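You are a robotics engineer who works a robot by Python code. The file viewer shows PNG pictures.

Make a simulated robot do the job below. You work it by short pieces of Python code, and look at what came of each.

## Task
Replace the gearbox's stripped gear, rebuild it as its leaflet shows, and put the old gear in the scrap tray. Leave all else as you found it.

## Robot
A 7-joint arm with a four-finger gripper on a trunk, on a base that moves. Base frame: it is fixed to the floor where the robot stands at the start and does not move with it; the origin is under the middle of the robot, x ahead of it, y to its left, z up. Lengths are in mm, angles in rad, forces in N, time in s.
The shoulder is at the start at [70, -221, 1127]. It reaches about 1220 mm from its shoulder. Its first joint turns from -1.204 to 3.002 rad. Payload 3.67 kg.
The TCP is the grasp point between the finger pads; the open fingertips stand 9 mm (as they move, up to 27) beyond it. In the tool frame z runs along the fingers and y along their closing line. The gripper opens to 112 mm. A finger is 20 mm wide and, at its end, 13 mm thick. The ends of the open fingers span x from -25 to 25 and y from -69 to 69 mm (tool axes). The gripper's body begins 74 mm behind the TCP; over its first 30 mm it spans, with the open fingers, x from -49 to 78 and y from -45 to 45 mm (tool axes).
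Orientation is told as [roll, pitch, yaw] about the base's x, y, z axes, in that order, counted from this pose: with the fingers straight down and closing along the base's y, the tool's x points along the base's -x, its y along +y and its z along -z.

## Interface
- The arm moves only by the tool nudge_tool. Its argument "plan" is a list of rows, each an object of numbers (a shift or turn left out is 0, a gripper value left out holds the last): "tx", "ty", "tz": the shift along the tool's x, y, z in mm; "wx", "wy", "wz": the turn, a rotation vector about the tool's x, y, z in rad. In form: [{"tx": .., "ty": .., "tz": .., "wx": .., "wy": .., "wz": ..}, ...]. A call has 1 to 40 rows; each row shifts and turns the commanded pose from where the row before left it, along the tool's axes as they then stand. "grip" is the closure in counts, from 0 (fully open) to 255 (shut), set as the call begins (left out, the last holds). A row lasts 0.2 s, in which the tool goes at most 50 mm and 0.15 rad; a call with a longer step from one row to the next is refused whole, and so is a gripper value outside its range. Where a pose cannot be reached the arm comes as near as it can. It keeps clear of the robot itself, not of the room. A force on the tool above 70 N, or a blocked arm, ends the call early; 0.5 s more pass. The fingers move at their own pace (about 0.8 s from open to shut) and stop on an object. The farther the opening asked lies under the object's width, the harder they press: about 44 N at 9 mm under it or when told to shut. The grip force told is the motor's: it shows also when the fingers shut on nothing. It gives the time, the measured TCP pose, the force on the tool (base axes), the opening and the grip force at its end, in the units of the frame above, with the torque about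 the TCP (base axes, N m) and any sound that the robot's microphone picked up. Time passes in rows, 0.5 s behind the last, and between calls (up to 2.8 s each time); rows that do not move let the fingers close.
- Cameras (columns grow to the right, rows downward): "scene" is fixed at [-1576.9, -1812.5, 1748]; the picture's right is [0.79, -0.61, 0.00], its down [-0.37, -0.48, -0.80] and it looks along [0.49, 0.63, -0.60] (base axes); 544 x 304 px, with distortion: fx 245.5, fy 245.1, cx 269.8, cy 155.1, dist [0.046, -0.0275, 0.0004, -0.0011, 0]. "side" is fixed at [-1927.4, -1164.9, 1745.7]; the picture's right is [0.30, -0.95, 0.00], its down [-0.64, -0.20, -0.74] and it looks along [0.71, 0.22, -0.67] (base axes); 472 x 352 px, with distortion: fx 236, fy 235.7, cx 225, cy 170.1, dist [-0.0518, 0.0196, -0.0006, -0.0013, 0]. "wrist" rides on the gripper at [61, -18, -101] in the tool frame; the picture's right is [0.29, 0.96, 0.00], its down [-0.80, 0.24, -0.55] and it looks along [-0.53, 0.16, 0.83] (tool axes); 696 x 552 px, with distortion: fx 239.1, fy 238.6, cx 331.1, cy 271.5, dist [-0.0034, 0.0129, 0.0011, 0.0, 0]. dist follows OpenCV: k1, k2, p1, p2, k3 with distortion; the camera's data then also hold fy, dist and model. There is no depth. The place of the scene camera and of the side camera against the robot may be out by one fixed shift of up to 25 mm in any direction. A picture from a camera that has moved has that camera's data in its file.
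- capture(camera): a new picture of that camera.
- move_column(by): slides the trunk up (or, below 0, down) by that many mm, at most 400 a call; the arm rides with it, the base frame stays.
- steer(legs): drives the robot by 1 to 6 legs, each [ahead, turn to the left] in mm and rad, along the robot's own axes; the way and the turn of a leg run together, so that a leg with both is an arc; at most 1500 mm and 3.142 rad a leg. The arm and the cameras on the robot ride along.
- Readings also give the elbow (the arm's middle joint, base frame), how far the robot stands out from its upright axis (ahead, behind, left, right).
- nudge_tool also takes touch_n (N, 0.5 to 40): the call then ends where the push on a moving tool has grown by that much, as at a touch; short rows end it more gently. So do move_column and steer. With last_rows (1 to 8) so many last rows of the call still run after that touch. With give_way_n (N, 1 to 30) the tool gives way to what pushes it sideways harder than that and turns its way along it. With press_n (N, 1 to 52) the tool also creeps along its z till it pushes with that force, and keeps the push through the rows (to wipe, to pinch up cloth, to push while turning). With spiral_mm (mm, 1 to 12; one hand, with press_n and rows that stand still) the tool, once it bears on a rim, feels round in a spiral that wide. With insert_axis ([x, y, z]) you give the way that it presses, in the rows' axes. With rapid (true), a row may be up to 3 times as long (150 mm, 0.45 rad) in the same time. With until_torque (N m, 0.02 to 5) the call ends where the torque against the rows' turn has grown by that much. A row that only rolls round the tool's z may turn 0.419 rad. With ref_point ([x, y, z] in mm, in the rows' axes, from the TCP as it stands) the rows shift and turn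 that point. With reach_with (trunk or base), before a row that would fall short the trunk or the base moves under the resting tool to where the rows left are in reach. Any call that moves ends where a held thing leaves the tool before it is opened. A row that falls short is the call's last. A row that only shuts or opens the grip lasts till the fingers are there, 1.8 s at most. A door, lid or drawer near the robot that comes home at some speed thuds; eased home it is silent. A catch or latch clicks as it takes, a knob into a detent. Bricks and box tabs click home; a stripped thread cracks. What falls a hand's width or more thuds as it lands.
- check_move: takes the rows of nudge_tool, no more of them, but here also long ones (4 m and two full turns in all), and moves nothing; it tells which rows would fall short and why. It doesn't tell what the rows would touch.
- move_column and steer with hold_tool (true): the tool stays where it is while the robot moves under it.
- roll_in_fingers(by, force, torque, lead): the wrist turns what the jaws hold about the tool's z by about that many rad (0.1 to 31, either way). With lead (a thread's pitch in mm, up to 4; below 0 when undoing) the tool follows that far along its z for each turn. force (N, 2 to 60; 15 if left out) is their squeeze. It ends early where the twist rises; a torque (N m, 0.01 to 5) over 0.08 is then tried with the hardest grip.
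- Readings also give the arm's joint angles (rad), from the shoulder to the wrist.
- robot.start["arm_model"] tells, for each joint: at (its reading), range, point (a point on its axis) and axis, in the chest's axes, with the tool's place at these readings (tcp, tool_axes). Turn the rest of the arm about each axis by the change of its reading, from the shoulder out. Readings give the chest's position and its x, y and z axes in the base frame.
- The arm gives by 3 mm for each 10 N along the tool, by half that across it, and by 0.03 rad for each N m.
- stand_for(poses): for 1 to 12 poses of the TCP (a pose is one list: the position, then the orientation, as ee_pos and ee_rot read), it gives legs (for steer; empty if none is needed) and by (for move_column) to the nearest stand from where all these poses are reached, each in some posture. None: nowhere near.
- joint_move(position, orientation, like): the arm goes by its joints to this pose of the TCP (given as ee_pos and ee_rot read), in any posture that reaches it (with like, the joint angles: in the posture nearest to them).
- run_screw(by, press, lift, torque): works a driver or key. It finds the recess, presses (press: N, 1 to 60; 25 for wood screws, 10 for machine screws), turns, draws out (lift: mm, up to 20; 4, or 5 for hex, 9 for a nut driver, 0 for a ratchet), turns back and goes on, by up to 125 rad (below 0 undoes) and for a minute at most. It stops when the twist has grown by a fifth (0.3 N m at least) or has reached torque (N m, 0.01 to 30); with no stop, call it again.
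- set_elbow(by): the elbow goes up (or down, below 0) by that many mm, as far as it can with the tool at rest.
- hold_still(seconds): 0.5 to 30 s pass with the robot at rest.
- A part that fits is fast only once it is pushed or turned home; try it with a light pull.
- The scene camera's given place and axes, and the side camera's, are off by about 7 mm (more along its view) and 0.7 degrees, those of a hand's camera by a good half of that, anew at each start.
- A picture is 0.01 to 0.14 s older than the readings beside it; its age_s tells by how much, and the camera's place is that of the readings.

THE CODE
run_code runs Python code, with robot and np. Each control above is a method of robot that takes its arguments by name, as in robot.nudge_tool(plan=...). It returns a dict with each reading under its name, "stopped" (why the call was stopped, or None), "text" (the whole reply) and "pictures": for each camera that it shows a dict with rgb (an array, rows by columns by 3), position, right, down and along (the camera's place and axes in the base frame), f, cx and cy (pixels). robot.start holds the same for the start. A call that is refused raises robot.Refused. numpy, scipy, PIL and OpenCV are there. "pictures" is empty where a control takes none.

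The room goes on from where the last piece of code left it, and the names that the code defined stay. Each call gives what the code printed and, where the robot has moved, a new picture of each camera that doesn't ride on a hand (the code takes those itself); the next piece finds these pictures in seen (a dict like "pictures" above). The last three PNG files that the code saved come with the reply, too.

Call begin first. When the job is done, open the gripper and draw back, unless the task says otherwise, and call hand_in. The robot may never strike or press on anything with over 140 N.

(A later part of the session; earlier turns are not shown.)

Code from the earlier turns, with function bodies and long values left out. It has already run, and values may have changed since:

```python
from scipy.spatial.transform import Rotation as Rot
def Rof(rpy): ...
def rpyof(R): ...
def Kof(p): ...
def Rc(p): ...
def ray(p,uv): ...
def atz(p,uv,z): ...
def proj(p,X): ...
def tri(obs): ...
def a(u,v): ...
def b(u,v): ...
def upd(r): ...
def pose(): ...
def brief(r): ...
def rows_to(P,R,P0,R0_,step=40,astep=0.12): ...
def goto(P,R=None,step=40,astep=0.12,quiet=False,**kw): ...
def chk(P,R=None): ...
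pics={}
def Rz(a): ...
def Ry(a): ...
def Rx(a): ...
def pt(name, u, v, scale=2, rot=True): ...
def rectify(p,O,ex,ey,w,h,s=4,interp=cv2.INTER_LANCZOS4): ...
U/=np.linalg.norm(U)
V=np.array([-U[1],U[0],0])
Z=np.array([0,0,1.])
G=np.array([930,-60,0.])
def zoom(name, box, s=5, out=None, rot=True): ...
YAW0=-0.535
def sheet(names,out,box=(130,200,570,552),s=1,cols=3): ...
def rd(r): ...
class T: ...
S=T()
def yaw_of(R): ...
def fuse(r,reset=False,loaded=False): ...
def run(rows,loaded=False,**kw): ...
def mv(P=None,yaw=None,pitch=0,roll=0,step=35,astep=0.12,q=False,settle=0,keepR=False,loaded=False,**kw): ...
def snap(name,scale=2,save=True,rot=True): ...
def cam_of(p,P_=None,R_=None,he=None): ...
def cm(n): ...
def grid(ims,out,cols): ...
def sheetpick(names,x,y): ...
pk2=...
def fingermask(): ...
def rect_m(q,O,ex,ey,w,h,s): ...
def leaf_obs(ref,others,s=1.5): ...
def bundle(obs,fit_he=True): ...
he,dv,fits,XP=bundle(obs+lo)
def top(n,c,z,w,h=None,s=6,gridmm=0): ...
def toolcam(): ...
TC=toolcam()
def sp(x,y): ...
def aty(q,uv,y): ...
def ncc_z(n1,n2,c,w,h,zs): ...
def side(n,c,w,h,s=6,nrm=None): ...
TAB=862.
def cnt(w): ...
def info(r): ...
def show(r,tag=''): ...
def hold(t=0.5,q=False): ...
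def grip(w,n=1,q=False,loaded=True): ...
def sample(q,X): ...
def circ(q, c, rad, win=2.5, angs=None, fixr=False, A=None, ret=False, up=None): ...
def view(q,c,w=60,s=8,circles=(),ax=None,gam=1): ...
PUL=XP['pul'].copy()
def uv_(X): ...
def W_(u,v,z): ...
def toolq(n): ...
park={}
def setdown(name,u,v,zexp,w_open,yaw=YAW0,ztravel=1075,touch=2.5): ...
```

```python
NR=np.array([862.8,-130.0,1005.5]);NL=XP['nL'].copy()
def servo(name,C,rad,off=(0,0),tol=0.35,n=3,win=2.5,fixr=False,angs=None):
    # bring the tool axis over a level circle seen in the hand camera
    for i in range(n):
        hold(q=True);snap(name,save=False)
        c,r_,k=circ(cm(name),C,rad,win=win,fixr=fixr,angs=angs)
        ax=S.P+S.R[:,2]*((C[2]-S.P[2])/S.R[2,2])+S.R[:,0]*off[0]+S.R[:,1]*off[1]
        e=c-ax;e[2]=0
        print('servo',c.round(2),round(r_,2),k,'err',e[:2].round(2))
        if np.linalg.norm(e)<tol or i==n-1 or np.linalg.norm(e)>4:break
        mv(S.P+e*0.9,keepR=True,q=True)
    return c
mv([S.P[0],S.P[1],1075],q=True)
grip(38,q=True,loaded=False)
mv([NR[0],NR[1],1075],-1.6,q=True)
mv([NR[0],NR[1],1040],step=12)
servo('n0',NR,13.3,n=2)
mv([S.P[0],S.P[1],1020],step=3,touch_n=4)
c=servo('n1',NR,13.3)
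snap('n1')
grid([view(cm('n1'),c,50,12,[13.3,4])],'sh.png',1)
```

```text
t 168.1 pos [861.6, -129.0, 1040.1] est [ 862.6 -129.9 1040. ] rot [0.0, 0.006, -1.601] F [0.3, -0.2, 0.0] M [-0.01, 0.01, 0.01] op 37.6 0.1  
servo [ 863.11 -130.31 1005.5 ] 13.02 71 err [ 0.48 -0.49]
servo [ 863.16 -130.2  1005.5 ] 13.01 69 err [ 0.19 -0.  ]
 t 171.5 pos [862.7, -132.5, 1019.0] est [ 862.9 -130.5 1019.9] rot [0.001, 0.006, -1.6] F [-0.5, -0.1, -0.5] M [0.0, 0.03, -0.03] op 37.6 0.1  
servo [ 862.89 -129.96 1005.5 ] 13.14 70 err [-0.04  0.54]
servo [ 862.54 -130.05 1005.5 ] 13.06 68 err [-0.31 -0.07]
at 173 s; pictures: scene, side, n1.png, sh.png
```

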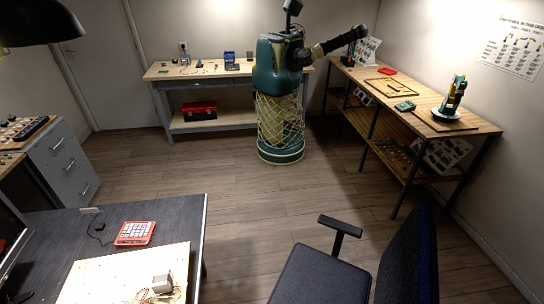

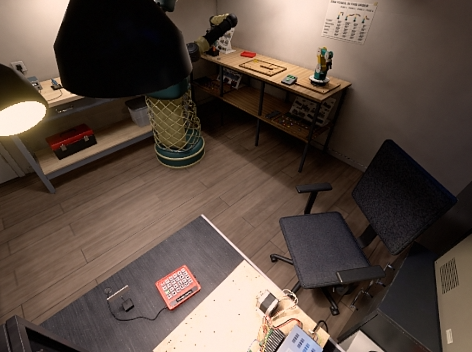

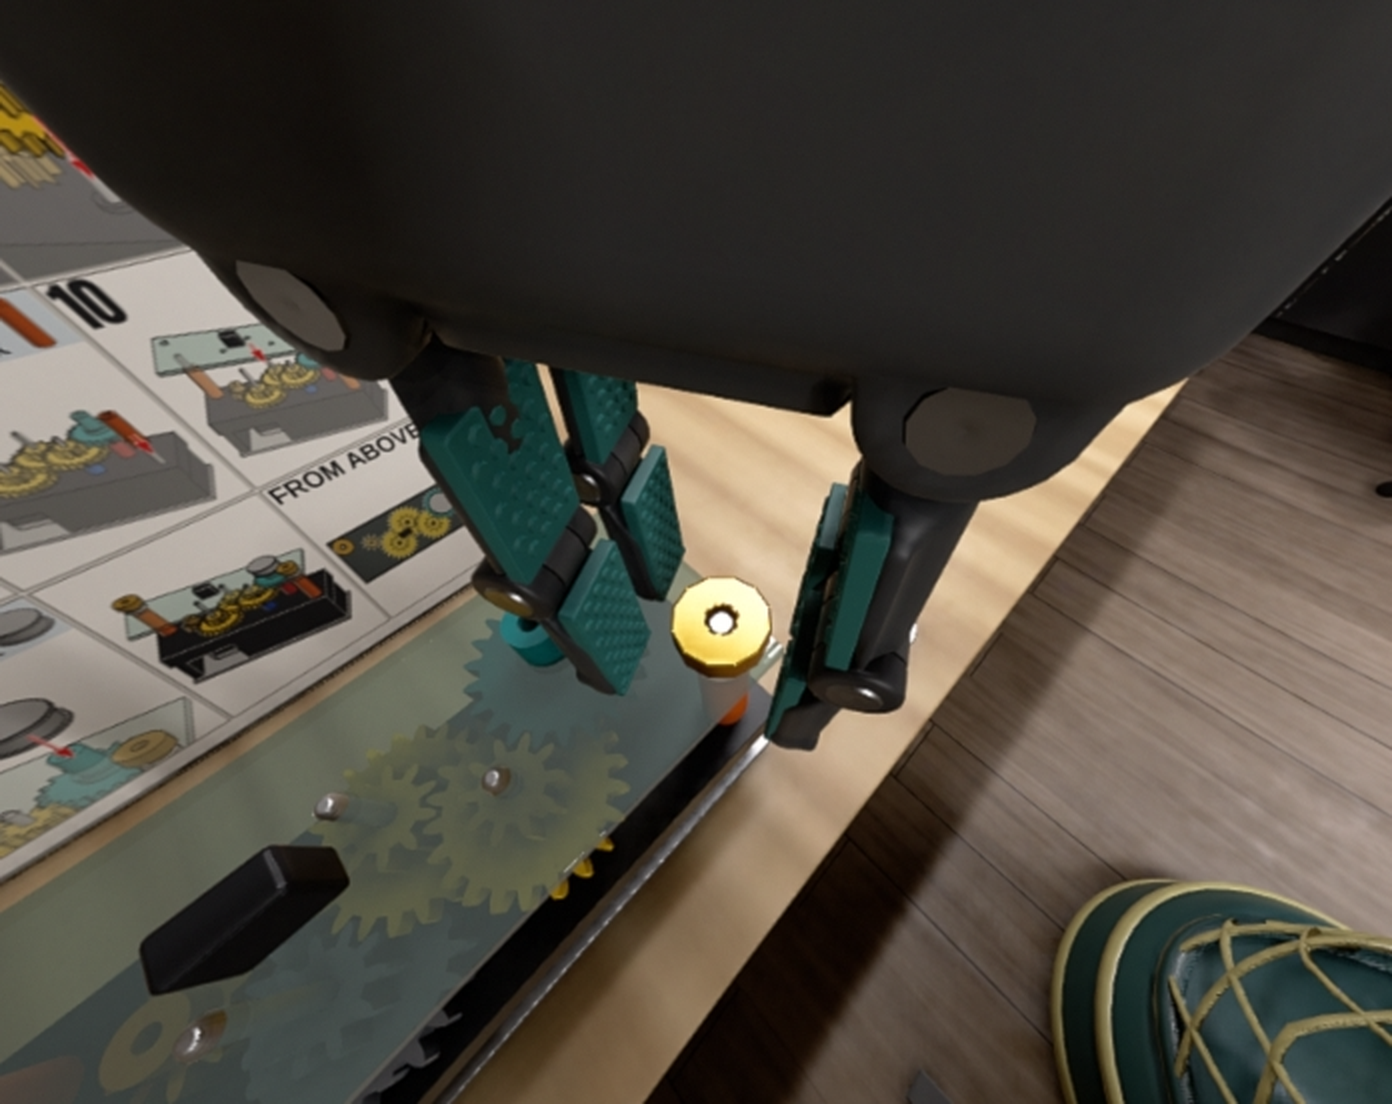

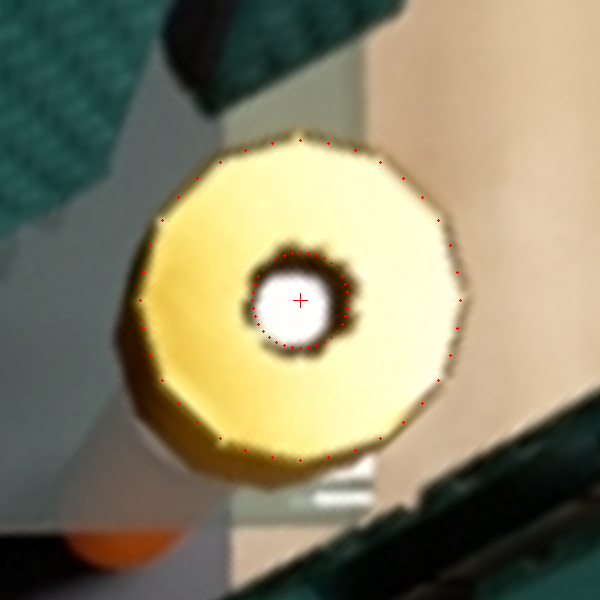

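```python
grip(29,2);grip(17,3);hold()
snap('n2',save=False)
print(circ(toolq('n2'),[0,0,14.5],13.1))
for i in range(10):
    r=run([dict(wz=-0.04),{},{}],loaded=True);show(r)
    if abs(r['moment'][2])>0.7:break
snap('n3',save=False)
grid([view(cm(n),c,60,10,[13.3,4]) for n in['n2','n3']],'sh.png',2)
```

```text
grip t 174.0 pos [861.7, -130.2, 1019.2] est [ 862.8 -130.  1019.8] rot [0.0, -0.002, -1.601] F [0.0, 0.6, -0.4] M [0.0, -0.02, -0.02] op 28.8 0.0  ['mean force: [-0.14, -0.32, 0.12]']
grip t 175.1 pos [861.6, -130.0, 1019.3] est [ 862.8 -130.  1019.8] rot [-0.001, -0.001, -1.596] F [0.2, 1.3, 0.6] M [0.02, 0.02, 0.08] op 24.9 25.2  ['mean force: [-0.81, 0.99, 0.0]']
hold t 175.6 pos [861.6, -130.0, 1019.3] est [ 862.8 -130.  1019.8] rot [-0.001, -0.001, -1.596] F [-0.8, 1.6, 0.7] M [0.05, 0.01, 0.05] op 24.9 25.9  ['mean force: [-0.59, 2.0, 0.1]']
(array([-0.292,  0.461, 14.5  ]), np.float64(13.091188237111151), 59)
 t 176.4 pos [861.5, -129.8, 1019.1] est [ 862.8 -130.  1019.8] rot [0.001, -0.004, -1.561] F [-1.4, 2.1, -0.5] M [0.0, -0.08, 0.07] op 24.9 24.2  ['mean force: [-0.95, 1.6, 0.33]']
 t 177.1 pos [861.5, -129.8, 1019.0] est [ 862.8 -130.  1019.8] rot [-0.001, -0.002, -1.528] F [-1.6, 1.8, 0.3] M [0.05, 0.05, -0.06] op 24.2 23.8  ['mean force: [-1.6, 2.03, 0.1]']
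 t 177.8 pos [861.6, -129.8, 1018.9] est [ 862.8 -130.  1019.8] rot [-0.002, -0.001, -1.485] F [-2.1, 2.3, -0.3] M [0.05, 0.02, -0.05] op 24.2 22.7  ['mean force: [-1.5, 2.08, -0.65]']
 t 178.7 pos [861.5, -129.8, 1018.8] est [ 862.8 -130.  1019.8] rot [0.001, -0.001, -1.443] F [-1.8, 2.9, -0.1] M [0.01, 0.0, -0.06] op 24.0 25.5  ['mean force: [-1.86, 2.44, -0.21]']
 t 179.4 pos [861.6, -129.8, 1018.8] est [ 862.8 -130.  1019.8] rot [-0.003, 0.001, -1.408] F [-1.4, 2.3, -0.2] M [0.02, -0.01, -0.06] op 24.0 25.8  ['mean force: [-1.98, 1.93, 0.17]']
 t 180.1 pos [861.6, -129.7, 1018.8] est [ 862.8 -130.  1019.8] rot [-0.003, 0.002, -1.367] F [-4.2, 0.9, 0.0] M [0.01, 0.05, -0.08] op 24.0 25.6  ['mean force: [-4.47, 0.49, -0.34]']
 t 180.8 pos [861.7, -129.7, 1018.8] est [ 862.8 -130.  1019.8] rot [-0.004, -0.003, -1.327] F [-4.2, -1.0, 0.7] M [-0.06, -0.06, -0.09] op 24.0 25.6  ['mean force: [-4.19, -1.3, 0.1]']
 t 181.5 pos [862.7, -130.6, 1019.4] est [ 862.8 -130.  1019.8] rot [-0.004, -0.002, -1.288] F [-4.6, -0.4, 1.4] M [-0.02, -0.01, -0.05] op 24.0 24.9  ['mean force: [-4.47, -1.33, 0.18]']
 t 182.2 pos [862.7, -130.6, 1019.4] est [ 862.8 -130.  1019.8] rot [-0.003, -0.003, -1.245] F [-4.5, -1.5, 0.2] M [-0.05, -0.01, -0.07] op 24.0 25.4  ['mean force: [-4.63, -0.71, 0.01]']
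 t 182.9 pos [862.7, -130.6, 1019.4] est [ 862.8 -130.  1019.8] rot [-0.004, -0.002, -1.202] F [-1.2, 0.9, -0.2] M [-0.02, -0.03, -0.07] op 24.0 25.5  ['mean force: [-1.75, 0.93, 0.11]']
at 183 s; pictures: scene, side, sh.png
```

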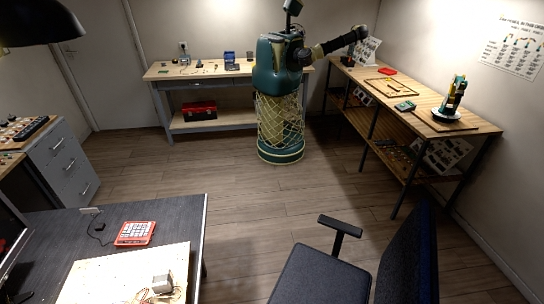

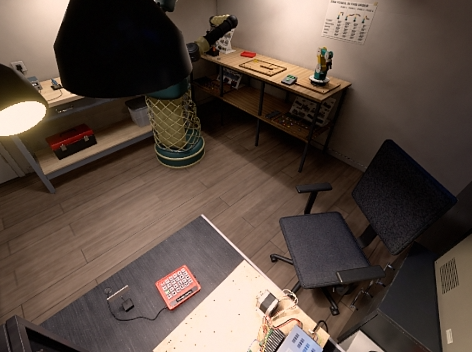

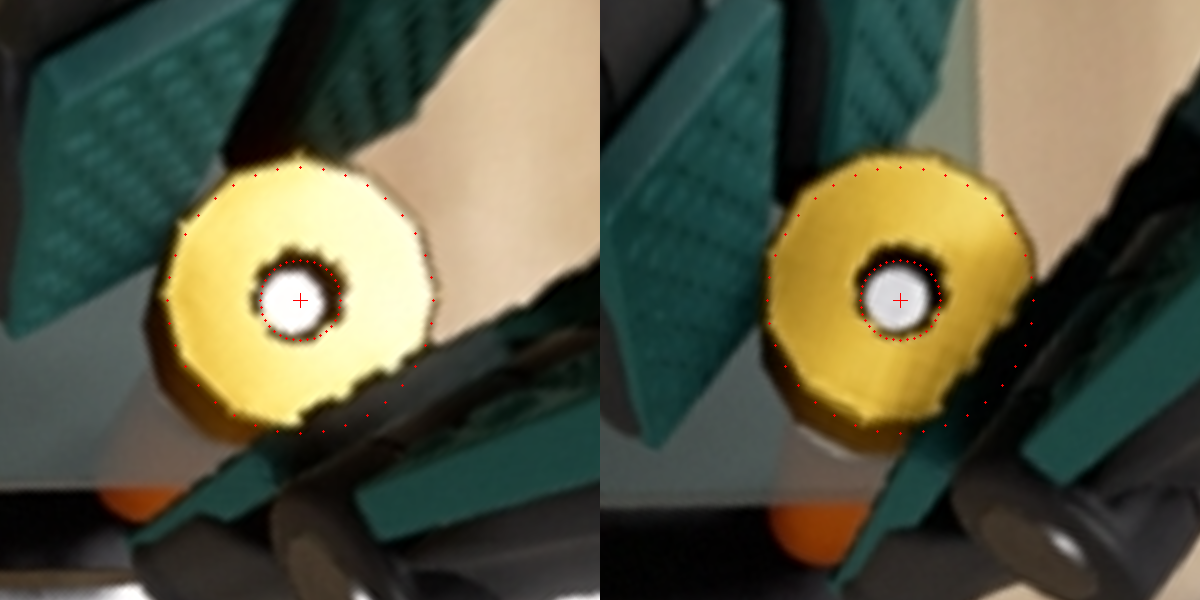

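```python
def roll(**kw):
    r=robot.roll_in_fingers(**kw)
    if np.linalg.norm(Rot.from_matrix(S.R.T@Rof(r['ee_rot'])).as_rotvec())>0.012:
        S.R=Rof(r['ee_rot']);S.nr=1
    fuse(r,reset=True);show(r,'roll');print(r['joint angles']);return r
r=roll(by=-12.57,force=15,lead=-1.25)
snap('n4')
c,rad,k=circ(cm('n4'),NR+Z*2.5,13.1);print(c,rad,k)
grid([view(cm(n),c,60,10,[13.3,4]) for n in['n4']],'sh.png',1)
```

```text
roll t 235.6 pos [862.5, -129.9, 1021.3] est [ 862.5 -129.9 1021.3] rot [0.007, -0.009, -1.192] F [-0.2, -0.4, -0.4] M [0.0, 0.0, 0.01] op 35.1 0.0  ['mean force: [0.02, 0.44, -0.01]', 'fingers rolled: -12.566', 'strokes: 6']
[1.984, 0.515, 1.136, 1.428, 1.951, 1.415, -1.145]
[ 862.879 -129.68  1008.   ] 13.164067929348251 65
at 236 s; pictures: scene, side, n4.png, sh.png
```

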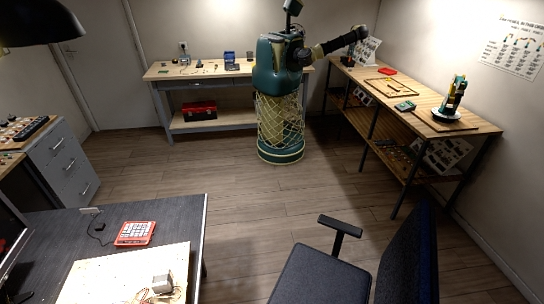

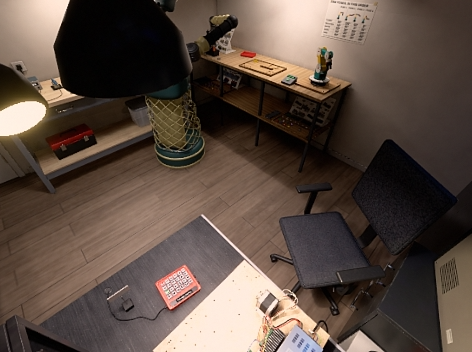

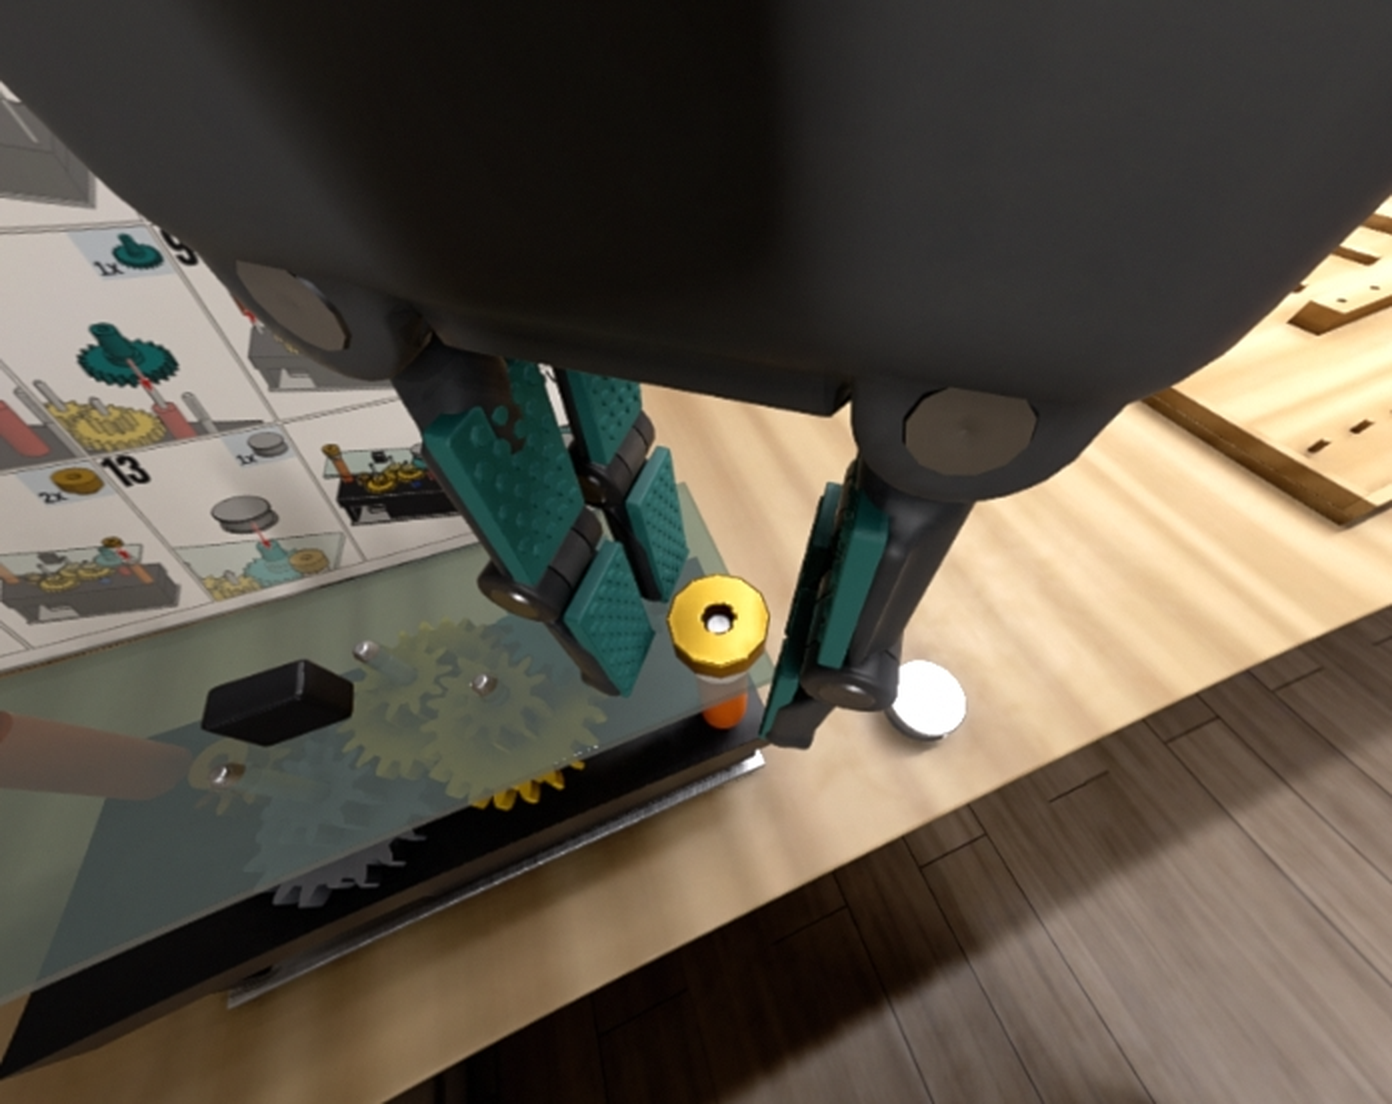

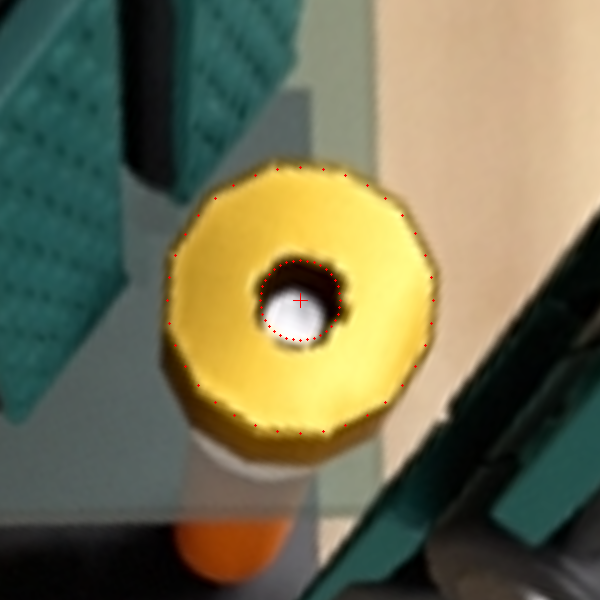

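```python
import time
t0=time.time()
mv(S.P,-1.6,q=True)
servo('n5',NR+Z*2.5,13.1)
r=roll(by=-25.1,force=15,lead=-1.25)
print(time.time()-t0)
snap('n5')
c,rad,k=circ(cm('n5'),NR+Z*7.5,13.1);print(c,rad,k)
grid([view(cm(n),c,60,10,[13.3,4]) for n in['n5']],'sh.png',1)
```

```text
servo [ 862.95 -129.85 1008.  ] 13.08 68 err [0.67 0.15]
servo [ 862.77 -130.22 1008.  ] 13.1 69 err [-0.14 -0.41]
servo [ 862.64 -130.51 1008.  ] 13.09 69 err [-0.14 -0.33]
roll t 306.5 pos [861.4, -130.6, 1029.9] est [ 861.4 -130.6 1029.9] rot [-0.004, -0.004, 0.313] F [-1.6, 0.1, -0.1] M [-0.03, -0.02, -0.01] op 23.9 44.0 it has come off its thread and is still held ['fingers rolled: -17.628', 'strokes: 7', 'stopped: it has come off its thread and is still held']
[1.909, 0.541, 1.279, 1.422, 1.869, 1.504, -2.625]
285.85613536834717
[ 863.248 -129.252 1013.   ] 13.965989768045853 42
at 307 s; pictures: scene, side, n5.png, sh.png
```

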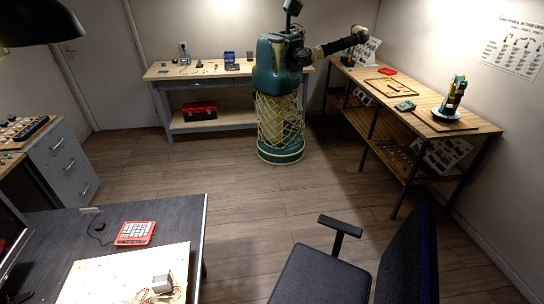

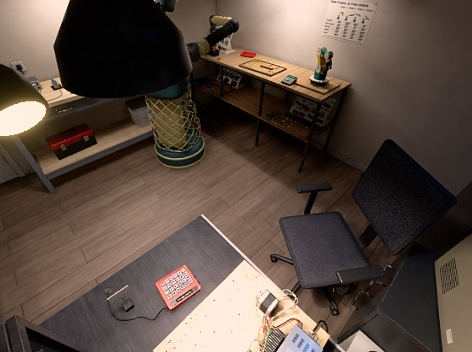

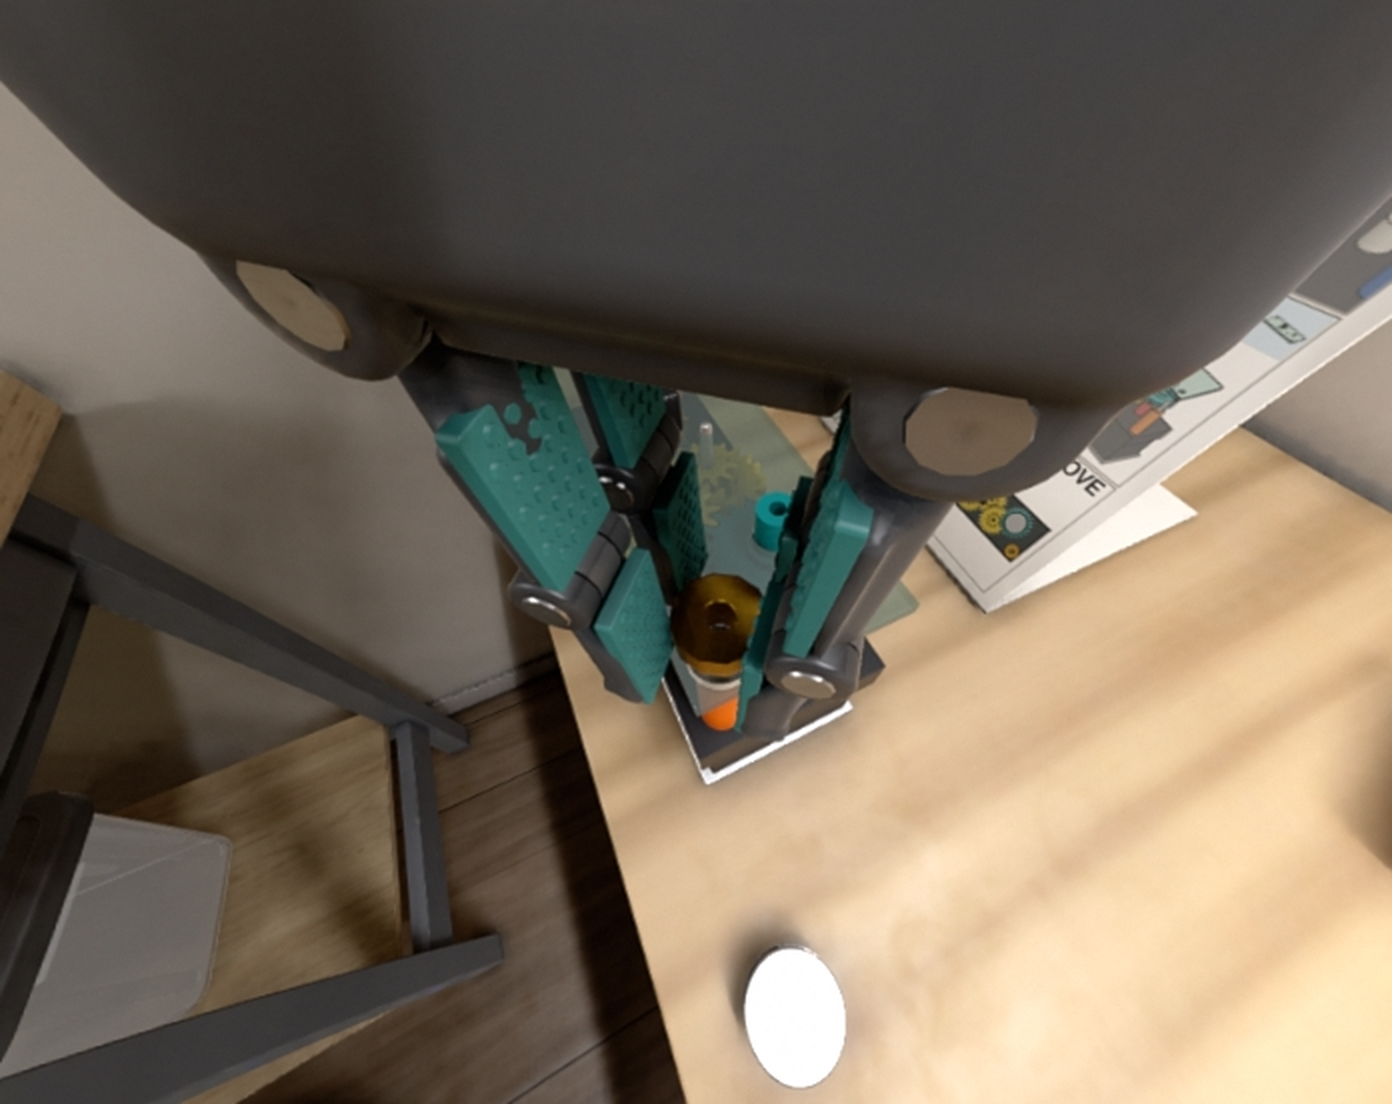

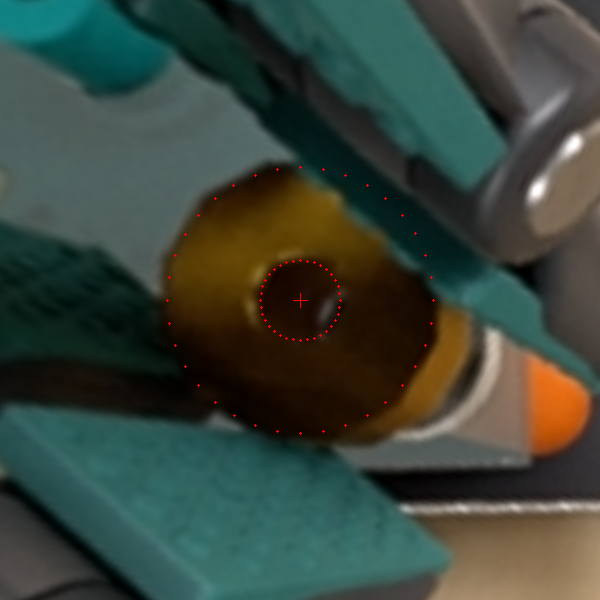

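```python
for i in range(4):
    r=mv(S.P+Z*3,keepR=True,step=1.5,touch_n=5,settle=0)
    if r['stopped']:break
if not r['stopped']:
    mv(S.P+Z*20,keepR=True,step=10,q=True)
    snap('n6')
    print(circ(toolq('n6'),[0,0,14.5],13.1))
```

```text
t 307.4 pos [862.5, -130.9, 1031.9] est [ 862.  -130.8 1032.4] rot [-0.004, -0.004, 0.313] F [0.7, -0.6, -0.7] M [0.02, 0.06, -0.01] op 23.9 44.4  
 t 308.3 pos [862.4, -129.7, 1035.0] est [ 862.1 -130.4 1035.3] rot [-0.004, -0.004, 0.313] F [0.2, 0.4, -0.5] M [0.0, 0.02, 0.03] op 23.9 43.5  
 t 309.1 pos [861.1, -131.0, 1037.3] est [ 861.8 -130.6 1038. ] rot [-0.004, -0.004, 0.313] F [-0.5, -0.2, -1.4] M [0.02, 0.04, 0.0] op 23.9 43.7  
 t 310.0 pos [862.3, -131.8, 1041.3] est [ 861.9 -130.8 1041.1] rot [-0.004, -0.004, 0.313] F [0.2, -0.8, -0.1] M [0.01, 0.01, 0.01] op 23.9 43.7  
(array([-0.927,  0.406, 14.5  ]), np.float64(13.645266370338001), 38)
at 311 s; pictures: scene, side, n6.png
```

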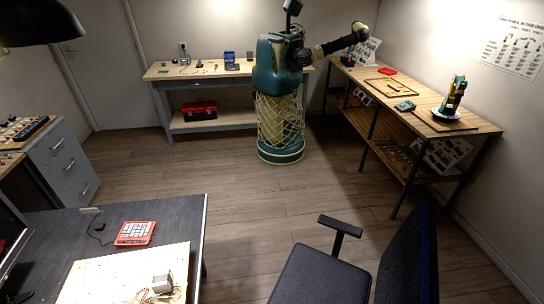

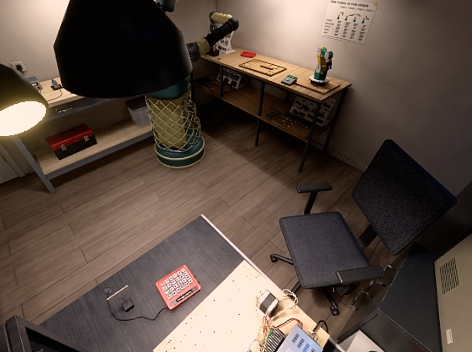

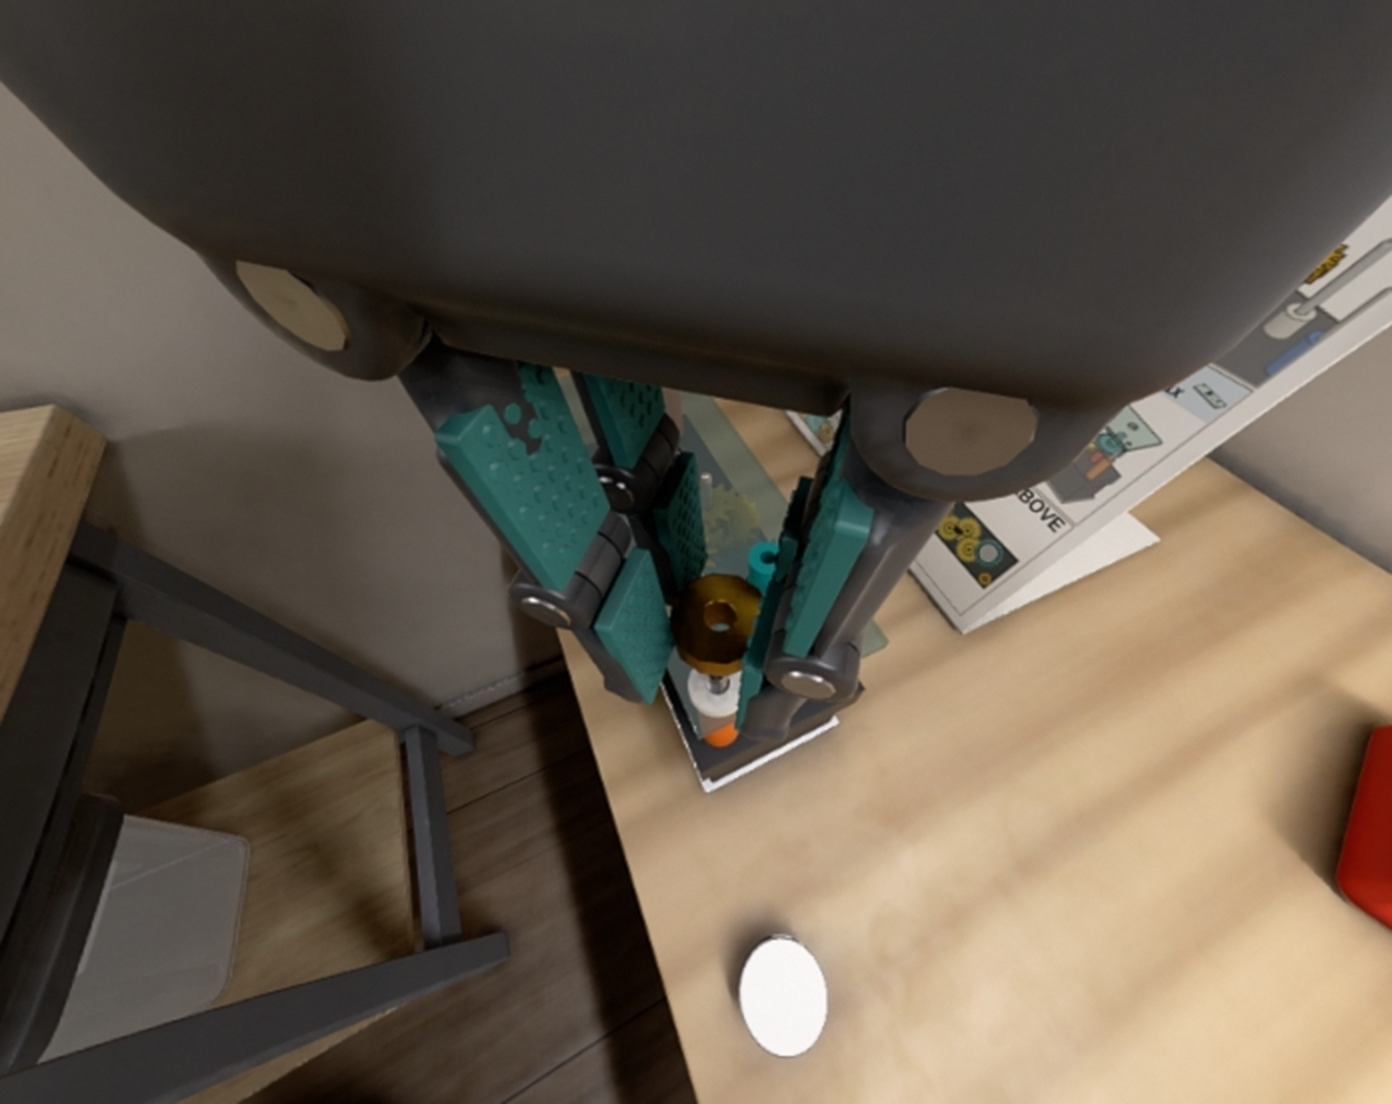

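```python
setdown('nutR',268,-40,890,36)
mv([S.P[0],S.P[1],1075],q=True)
mv([NR[0],NR[1],1075],-0.9,q=True)
mv([NR[0],NR[1],1040],step=12,q=True);hold(q=True);snap('wR0',save=False)
mv([NR[0],NR[1],1075],q=True)
mv([NL[0],NL[1],1075],-1.6,q=True)
mv([NL[0],NL[1],1040],step=12)
servo('n0',NL,13.1,n=2)
mv([S.P[0],S.P[1],1020.5],step=3,touch_n=4)
c=servo('nl1',NL,13.1)
snap('nl1')
grid([view(cm('nl1'),c,50,12,[13.3,4]),view(cm('wR0'),[NR[0],NR[1],992],50,12,[11,4])],'sh.png',2)
```

```text
t 318.6 pos [759.0, -269.6, 888.1] est [ 759.  -269.6  888.1] rot [-0.001, 0.001, -0.532] F [0.4, -0.3, -0.6] M [-0.02, 0.02, -0.03] op 23.9 43.8 stopped in row 9: TOUCH 
hold t 319.1 pos [759.1, -269.7, 888.2] est [ 759.  -269.6  888.1] rot [-0.001, 0.001, -0.532] F [0.1, 0.6, -0.4] M [0.0, 0.01, -0.05] op 23.9 43.6  ['mean force: [0.01, 0.3, -0.1]']
grip t 319.9 pos [759.8, -270.6, 888.6] est [ 759.  -269.6  888.1] rot [-0.001, 0.001, -0.532] F [0.4, -0.4, -1.0] M [0.04, -0.03, 0.02] op 36.4 0.1  ['mean force: [0.06, -0.18, 0.04]']
 t 330.9 pos [1012.6, 15.4, 1038.3] est [1010.7   15.7 1039.8] rot [-0.001, 0.001, -1.597] F [-0.1, -0.1, 0.4] M [0.01, -0.01, -0.01] op 36.4 0.1  
servo [1008.53   15.07 1005.45] 13.27 67 err [-2.14 -0.65]
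servo [1009.05   15.42 1005.45] 13.23 67 err [0.28 0.28]
 t 334.5 pos [1010.0, 15.5, 1020.2] est [1008.9   15.2 1020.5] rot [0.0, -0.001, -1.598] F [-0.5, 0.4, 0.2] M [0.01, -0.01, 0.0] op 36.4 0.0  
servo [1009.03   16.31 1005.45] 13.06 69 err [0.13 1.14]
servo [1008.59   16.37 1005.45] 13.13 68 err [-0.66  0.22]
servo [1008.9    16.18 1005.45] 13.07 63 err [ 0.14 -0.23]
at 337 s; pictures: scene, side, nutR_up.png, nl1.png, sh.png
```

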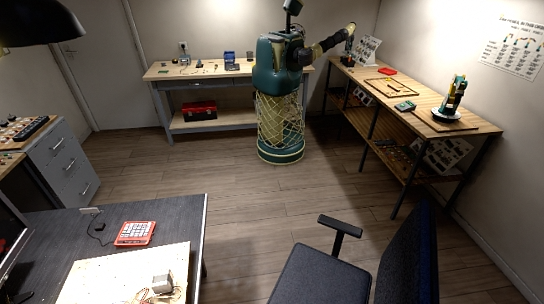

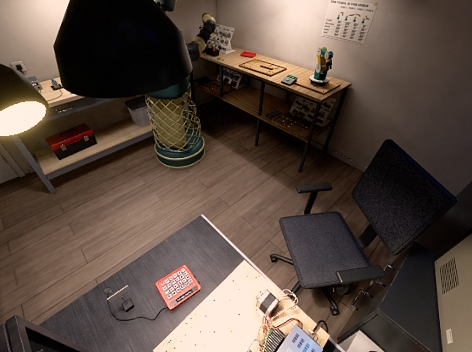

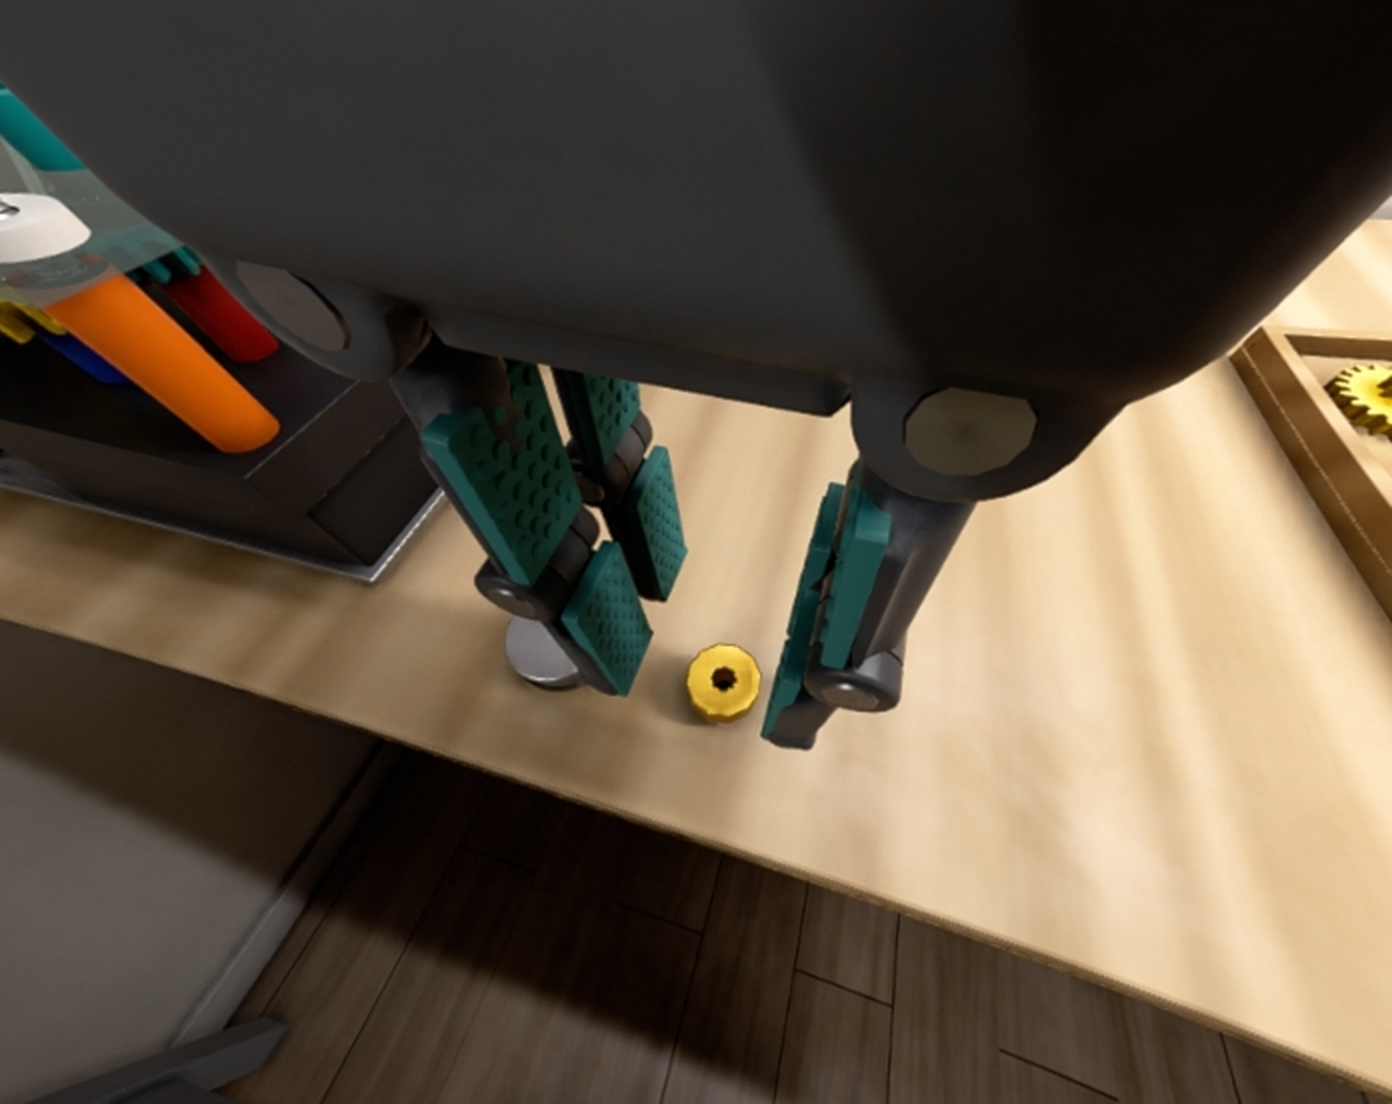

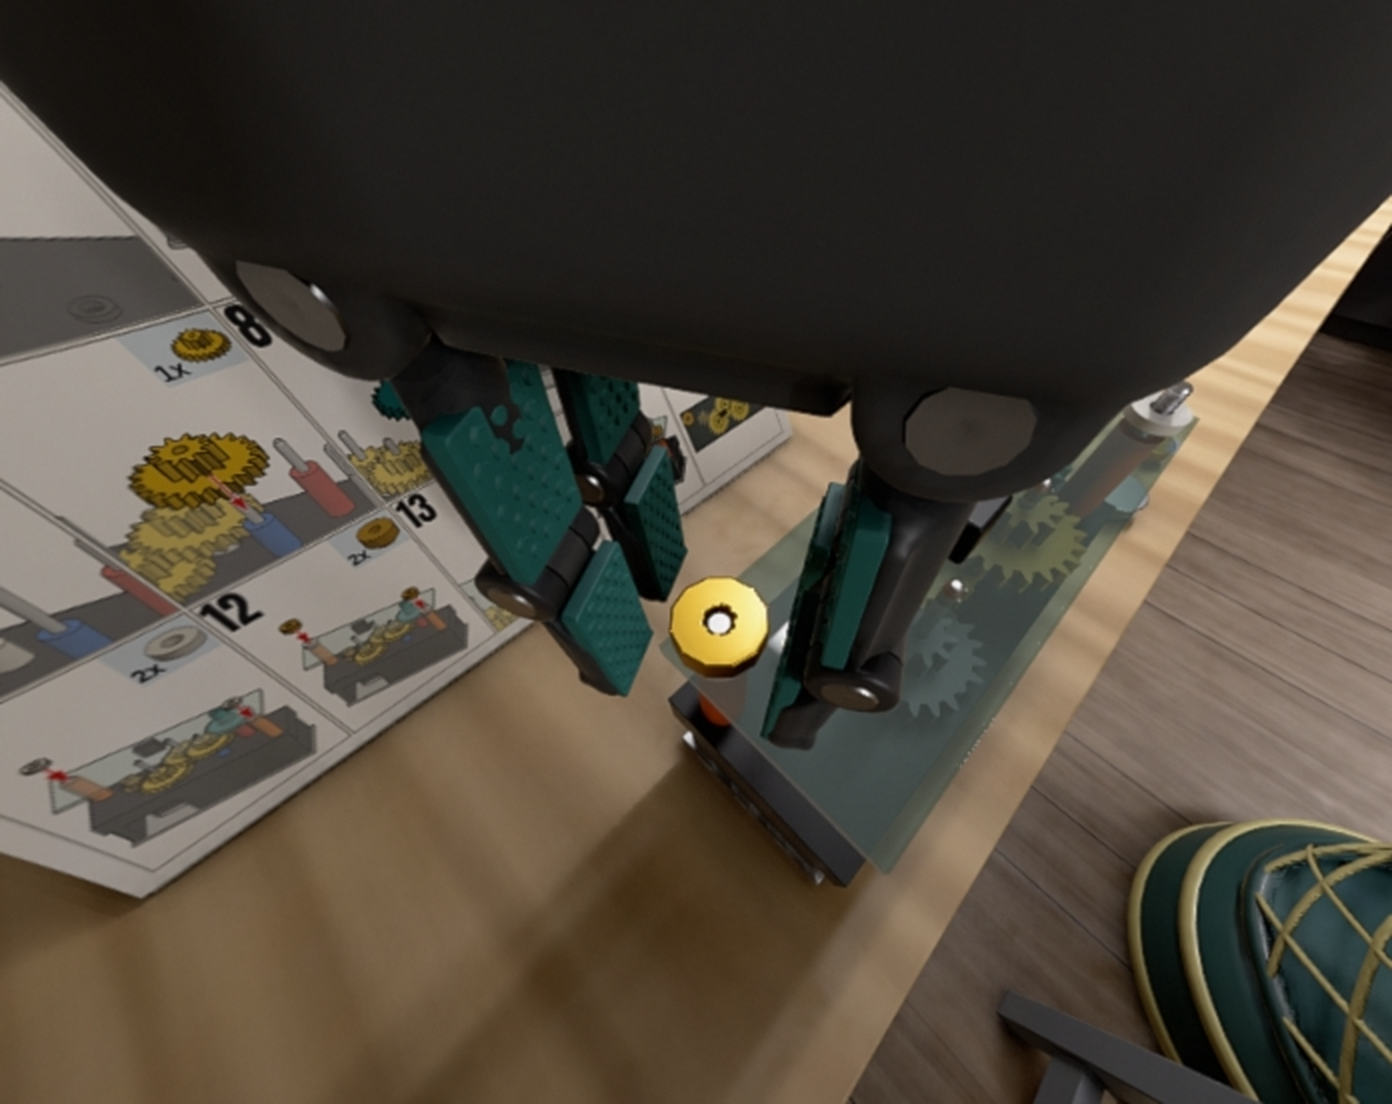

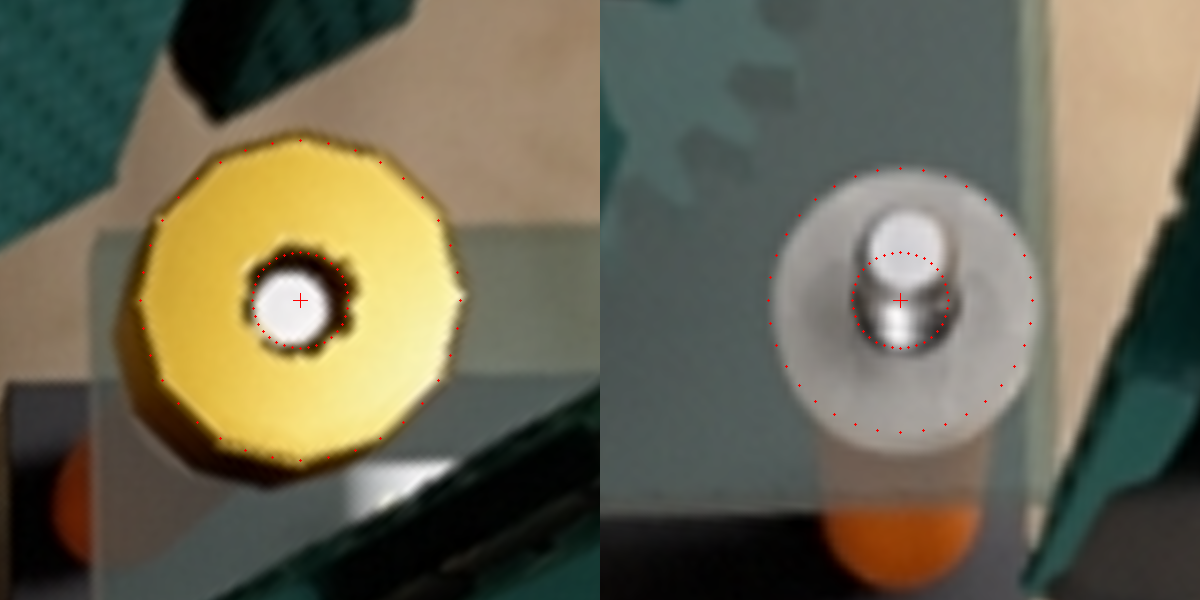

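```python
NL=np.array([1009.0,16.2,1005.5])
r=roll(by=-31,force=15,lead=-1.25)
snap('nl2')
```

```text
roll t 409.1 pos [1011.1, 15.2, 1025.5] est [1011.1   15.2 1025.5] rot [0.009, -0.004, -0.027] F [0.4, -0.7, 0.1] M [-0.03, 0.01, 0.02] op 37.7 0.1  ['mean force: [-0.18, 0.2, 0.12]', 'fingers rolled: -17.314', 'strokes: 7']
[1.733, 0.049, 1.435, 0.616, 1.775, 1.621, -2.553]
at 409 s; pictures: scene, side, nl2.png
```

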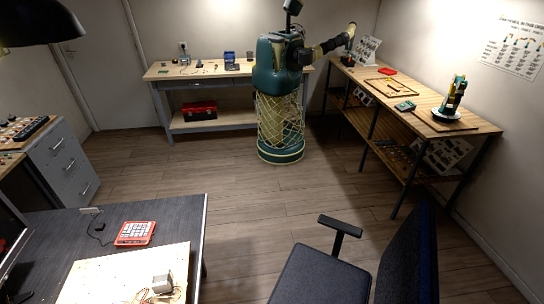

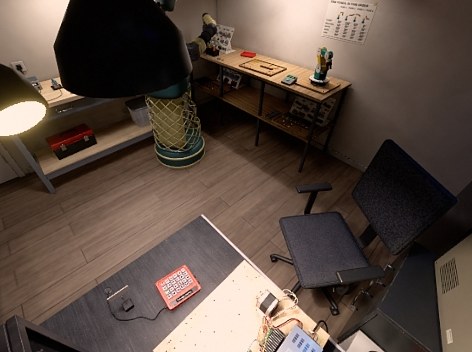

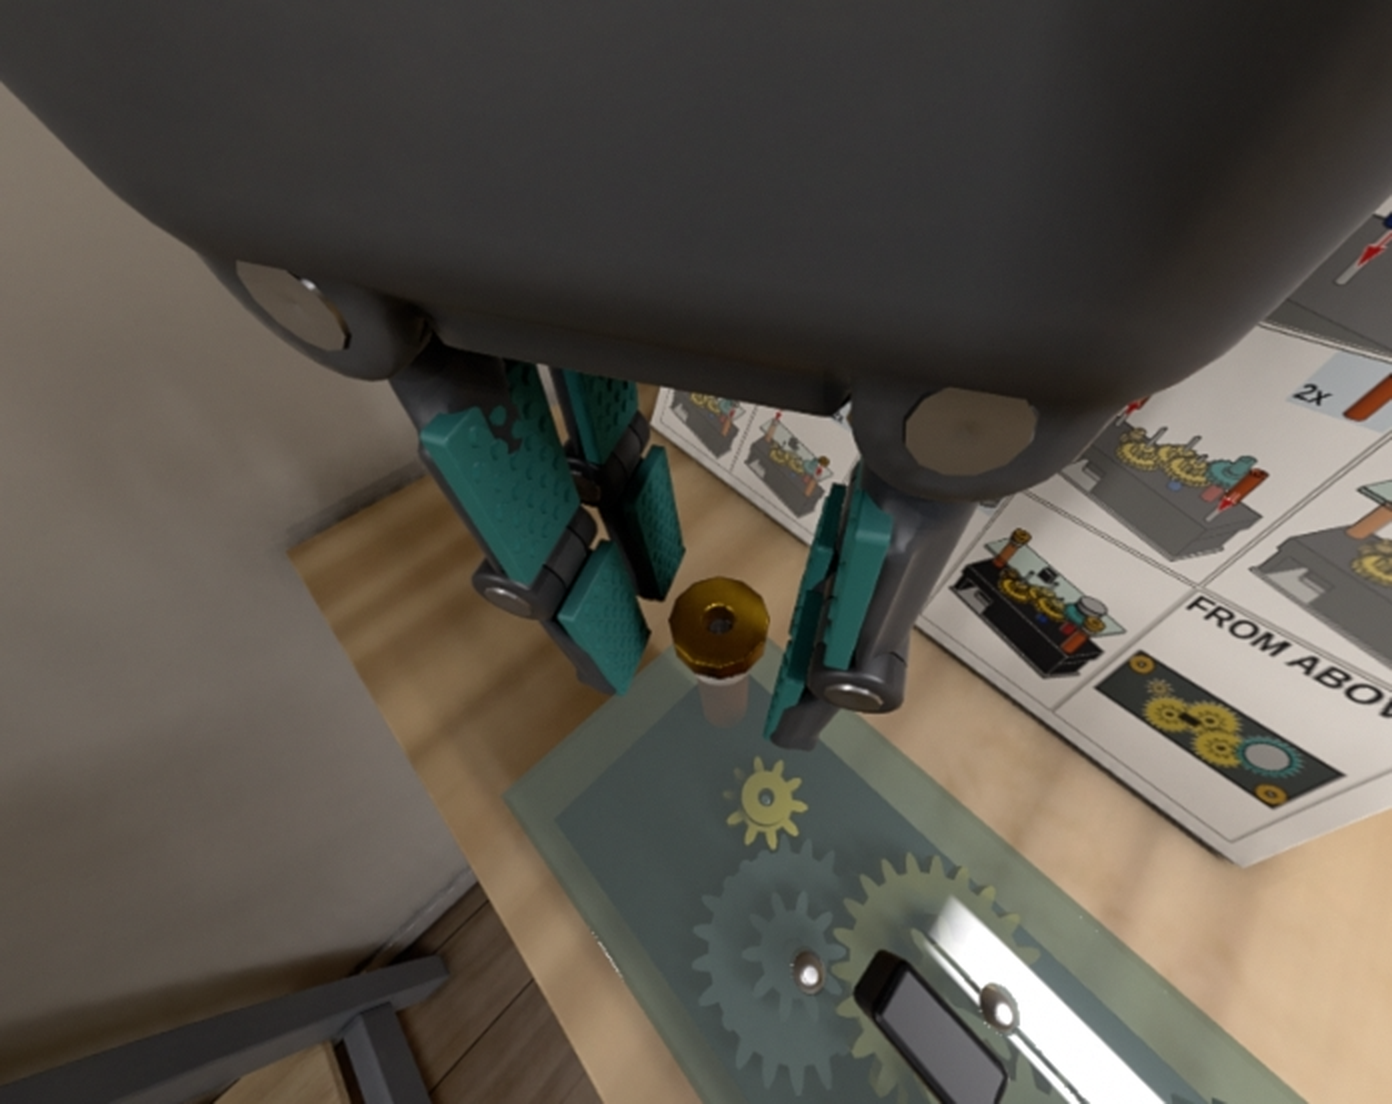

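```python
mv([NL[0],NL[1],1024],-1.2,q=True)
servo('nl3',NL+Z*3.4,13.1)
r=roll(by=-20,force=15,lead=-1.25)
snap('nl3')
```

```text
servo [1011.31   15.11 1008.9 ] 13.67 46 err [ 2.87 -1.18]
servo [1011.11   16.71 1008.9 ] 14.5 37 err [0.1  1.33]
servo [1010.7    16.86 1008.9 ] 14.36 39 err [-0.33  0.24]
roll t 466.2 pos [1010.2, 16.4, 1032.0] est [1010.2   16.4 1032. ] rot [-0.002, -0.003, 0.013] F [0.3, -0.4, -1.1] M [0.0, 0.03, -0.02] op 24.4 44.3 it has come off its thread and is still held ['fingers rolled: -13.788', 'strokes: 5', 'stopped: it has come off its thread and is still held']
[1.733, 0.042, 1.461, 0.606, 1.745, 1.644, -2.594]
at 466 s; pictures: scene, side, nl3.png
```

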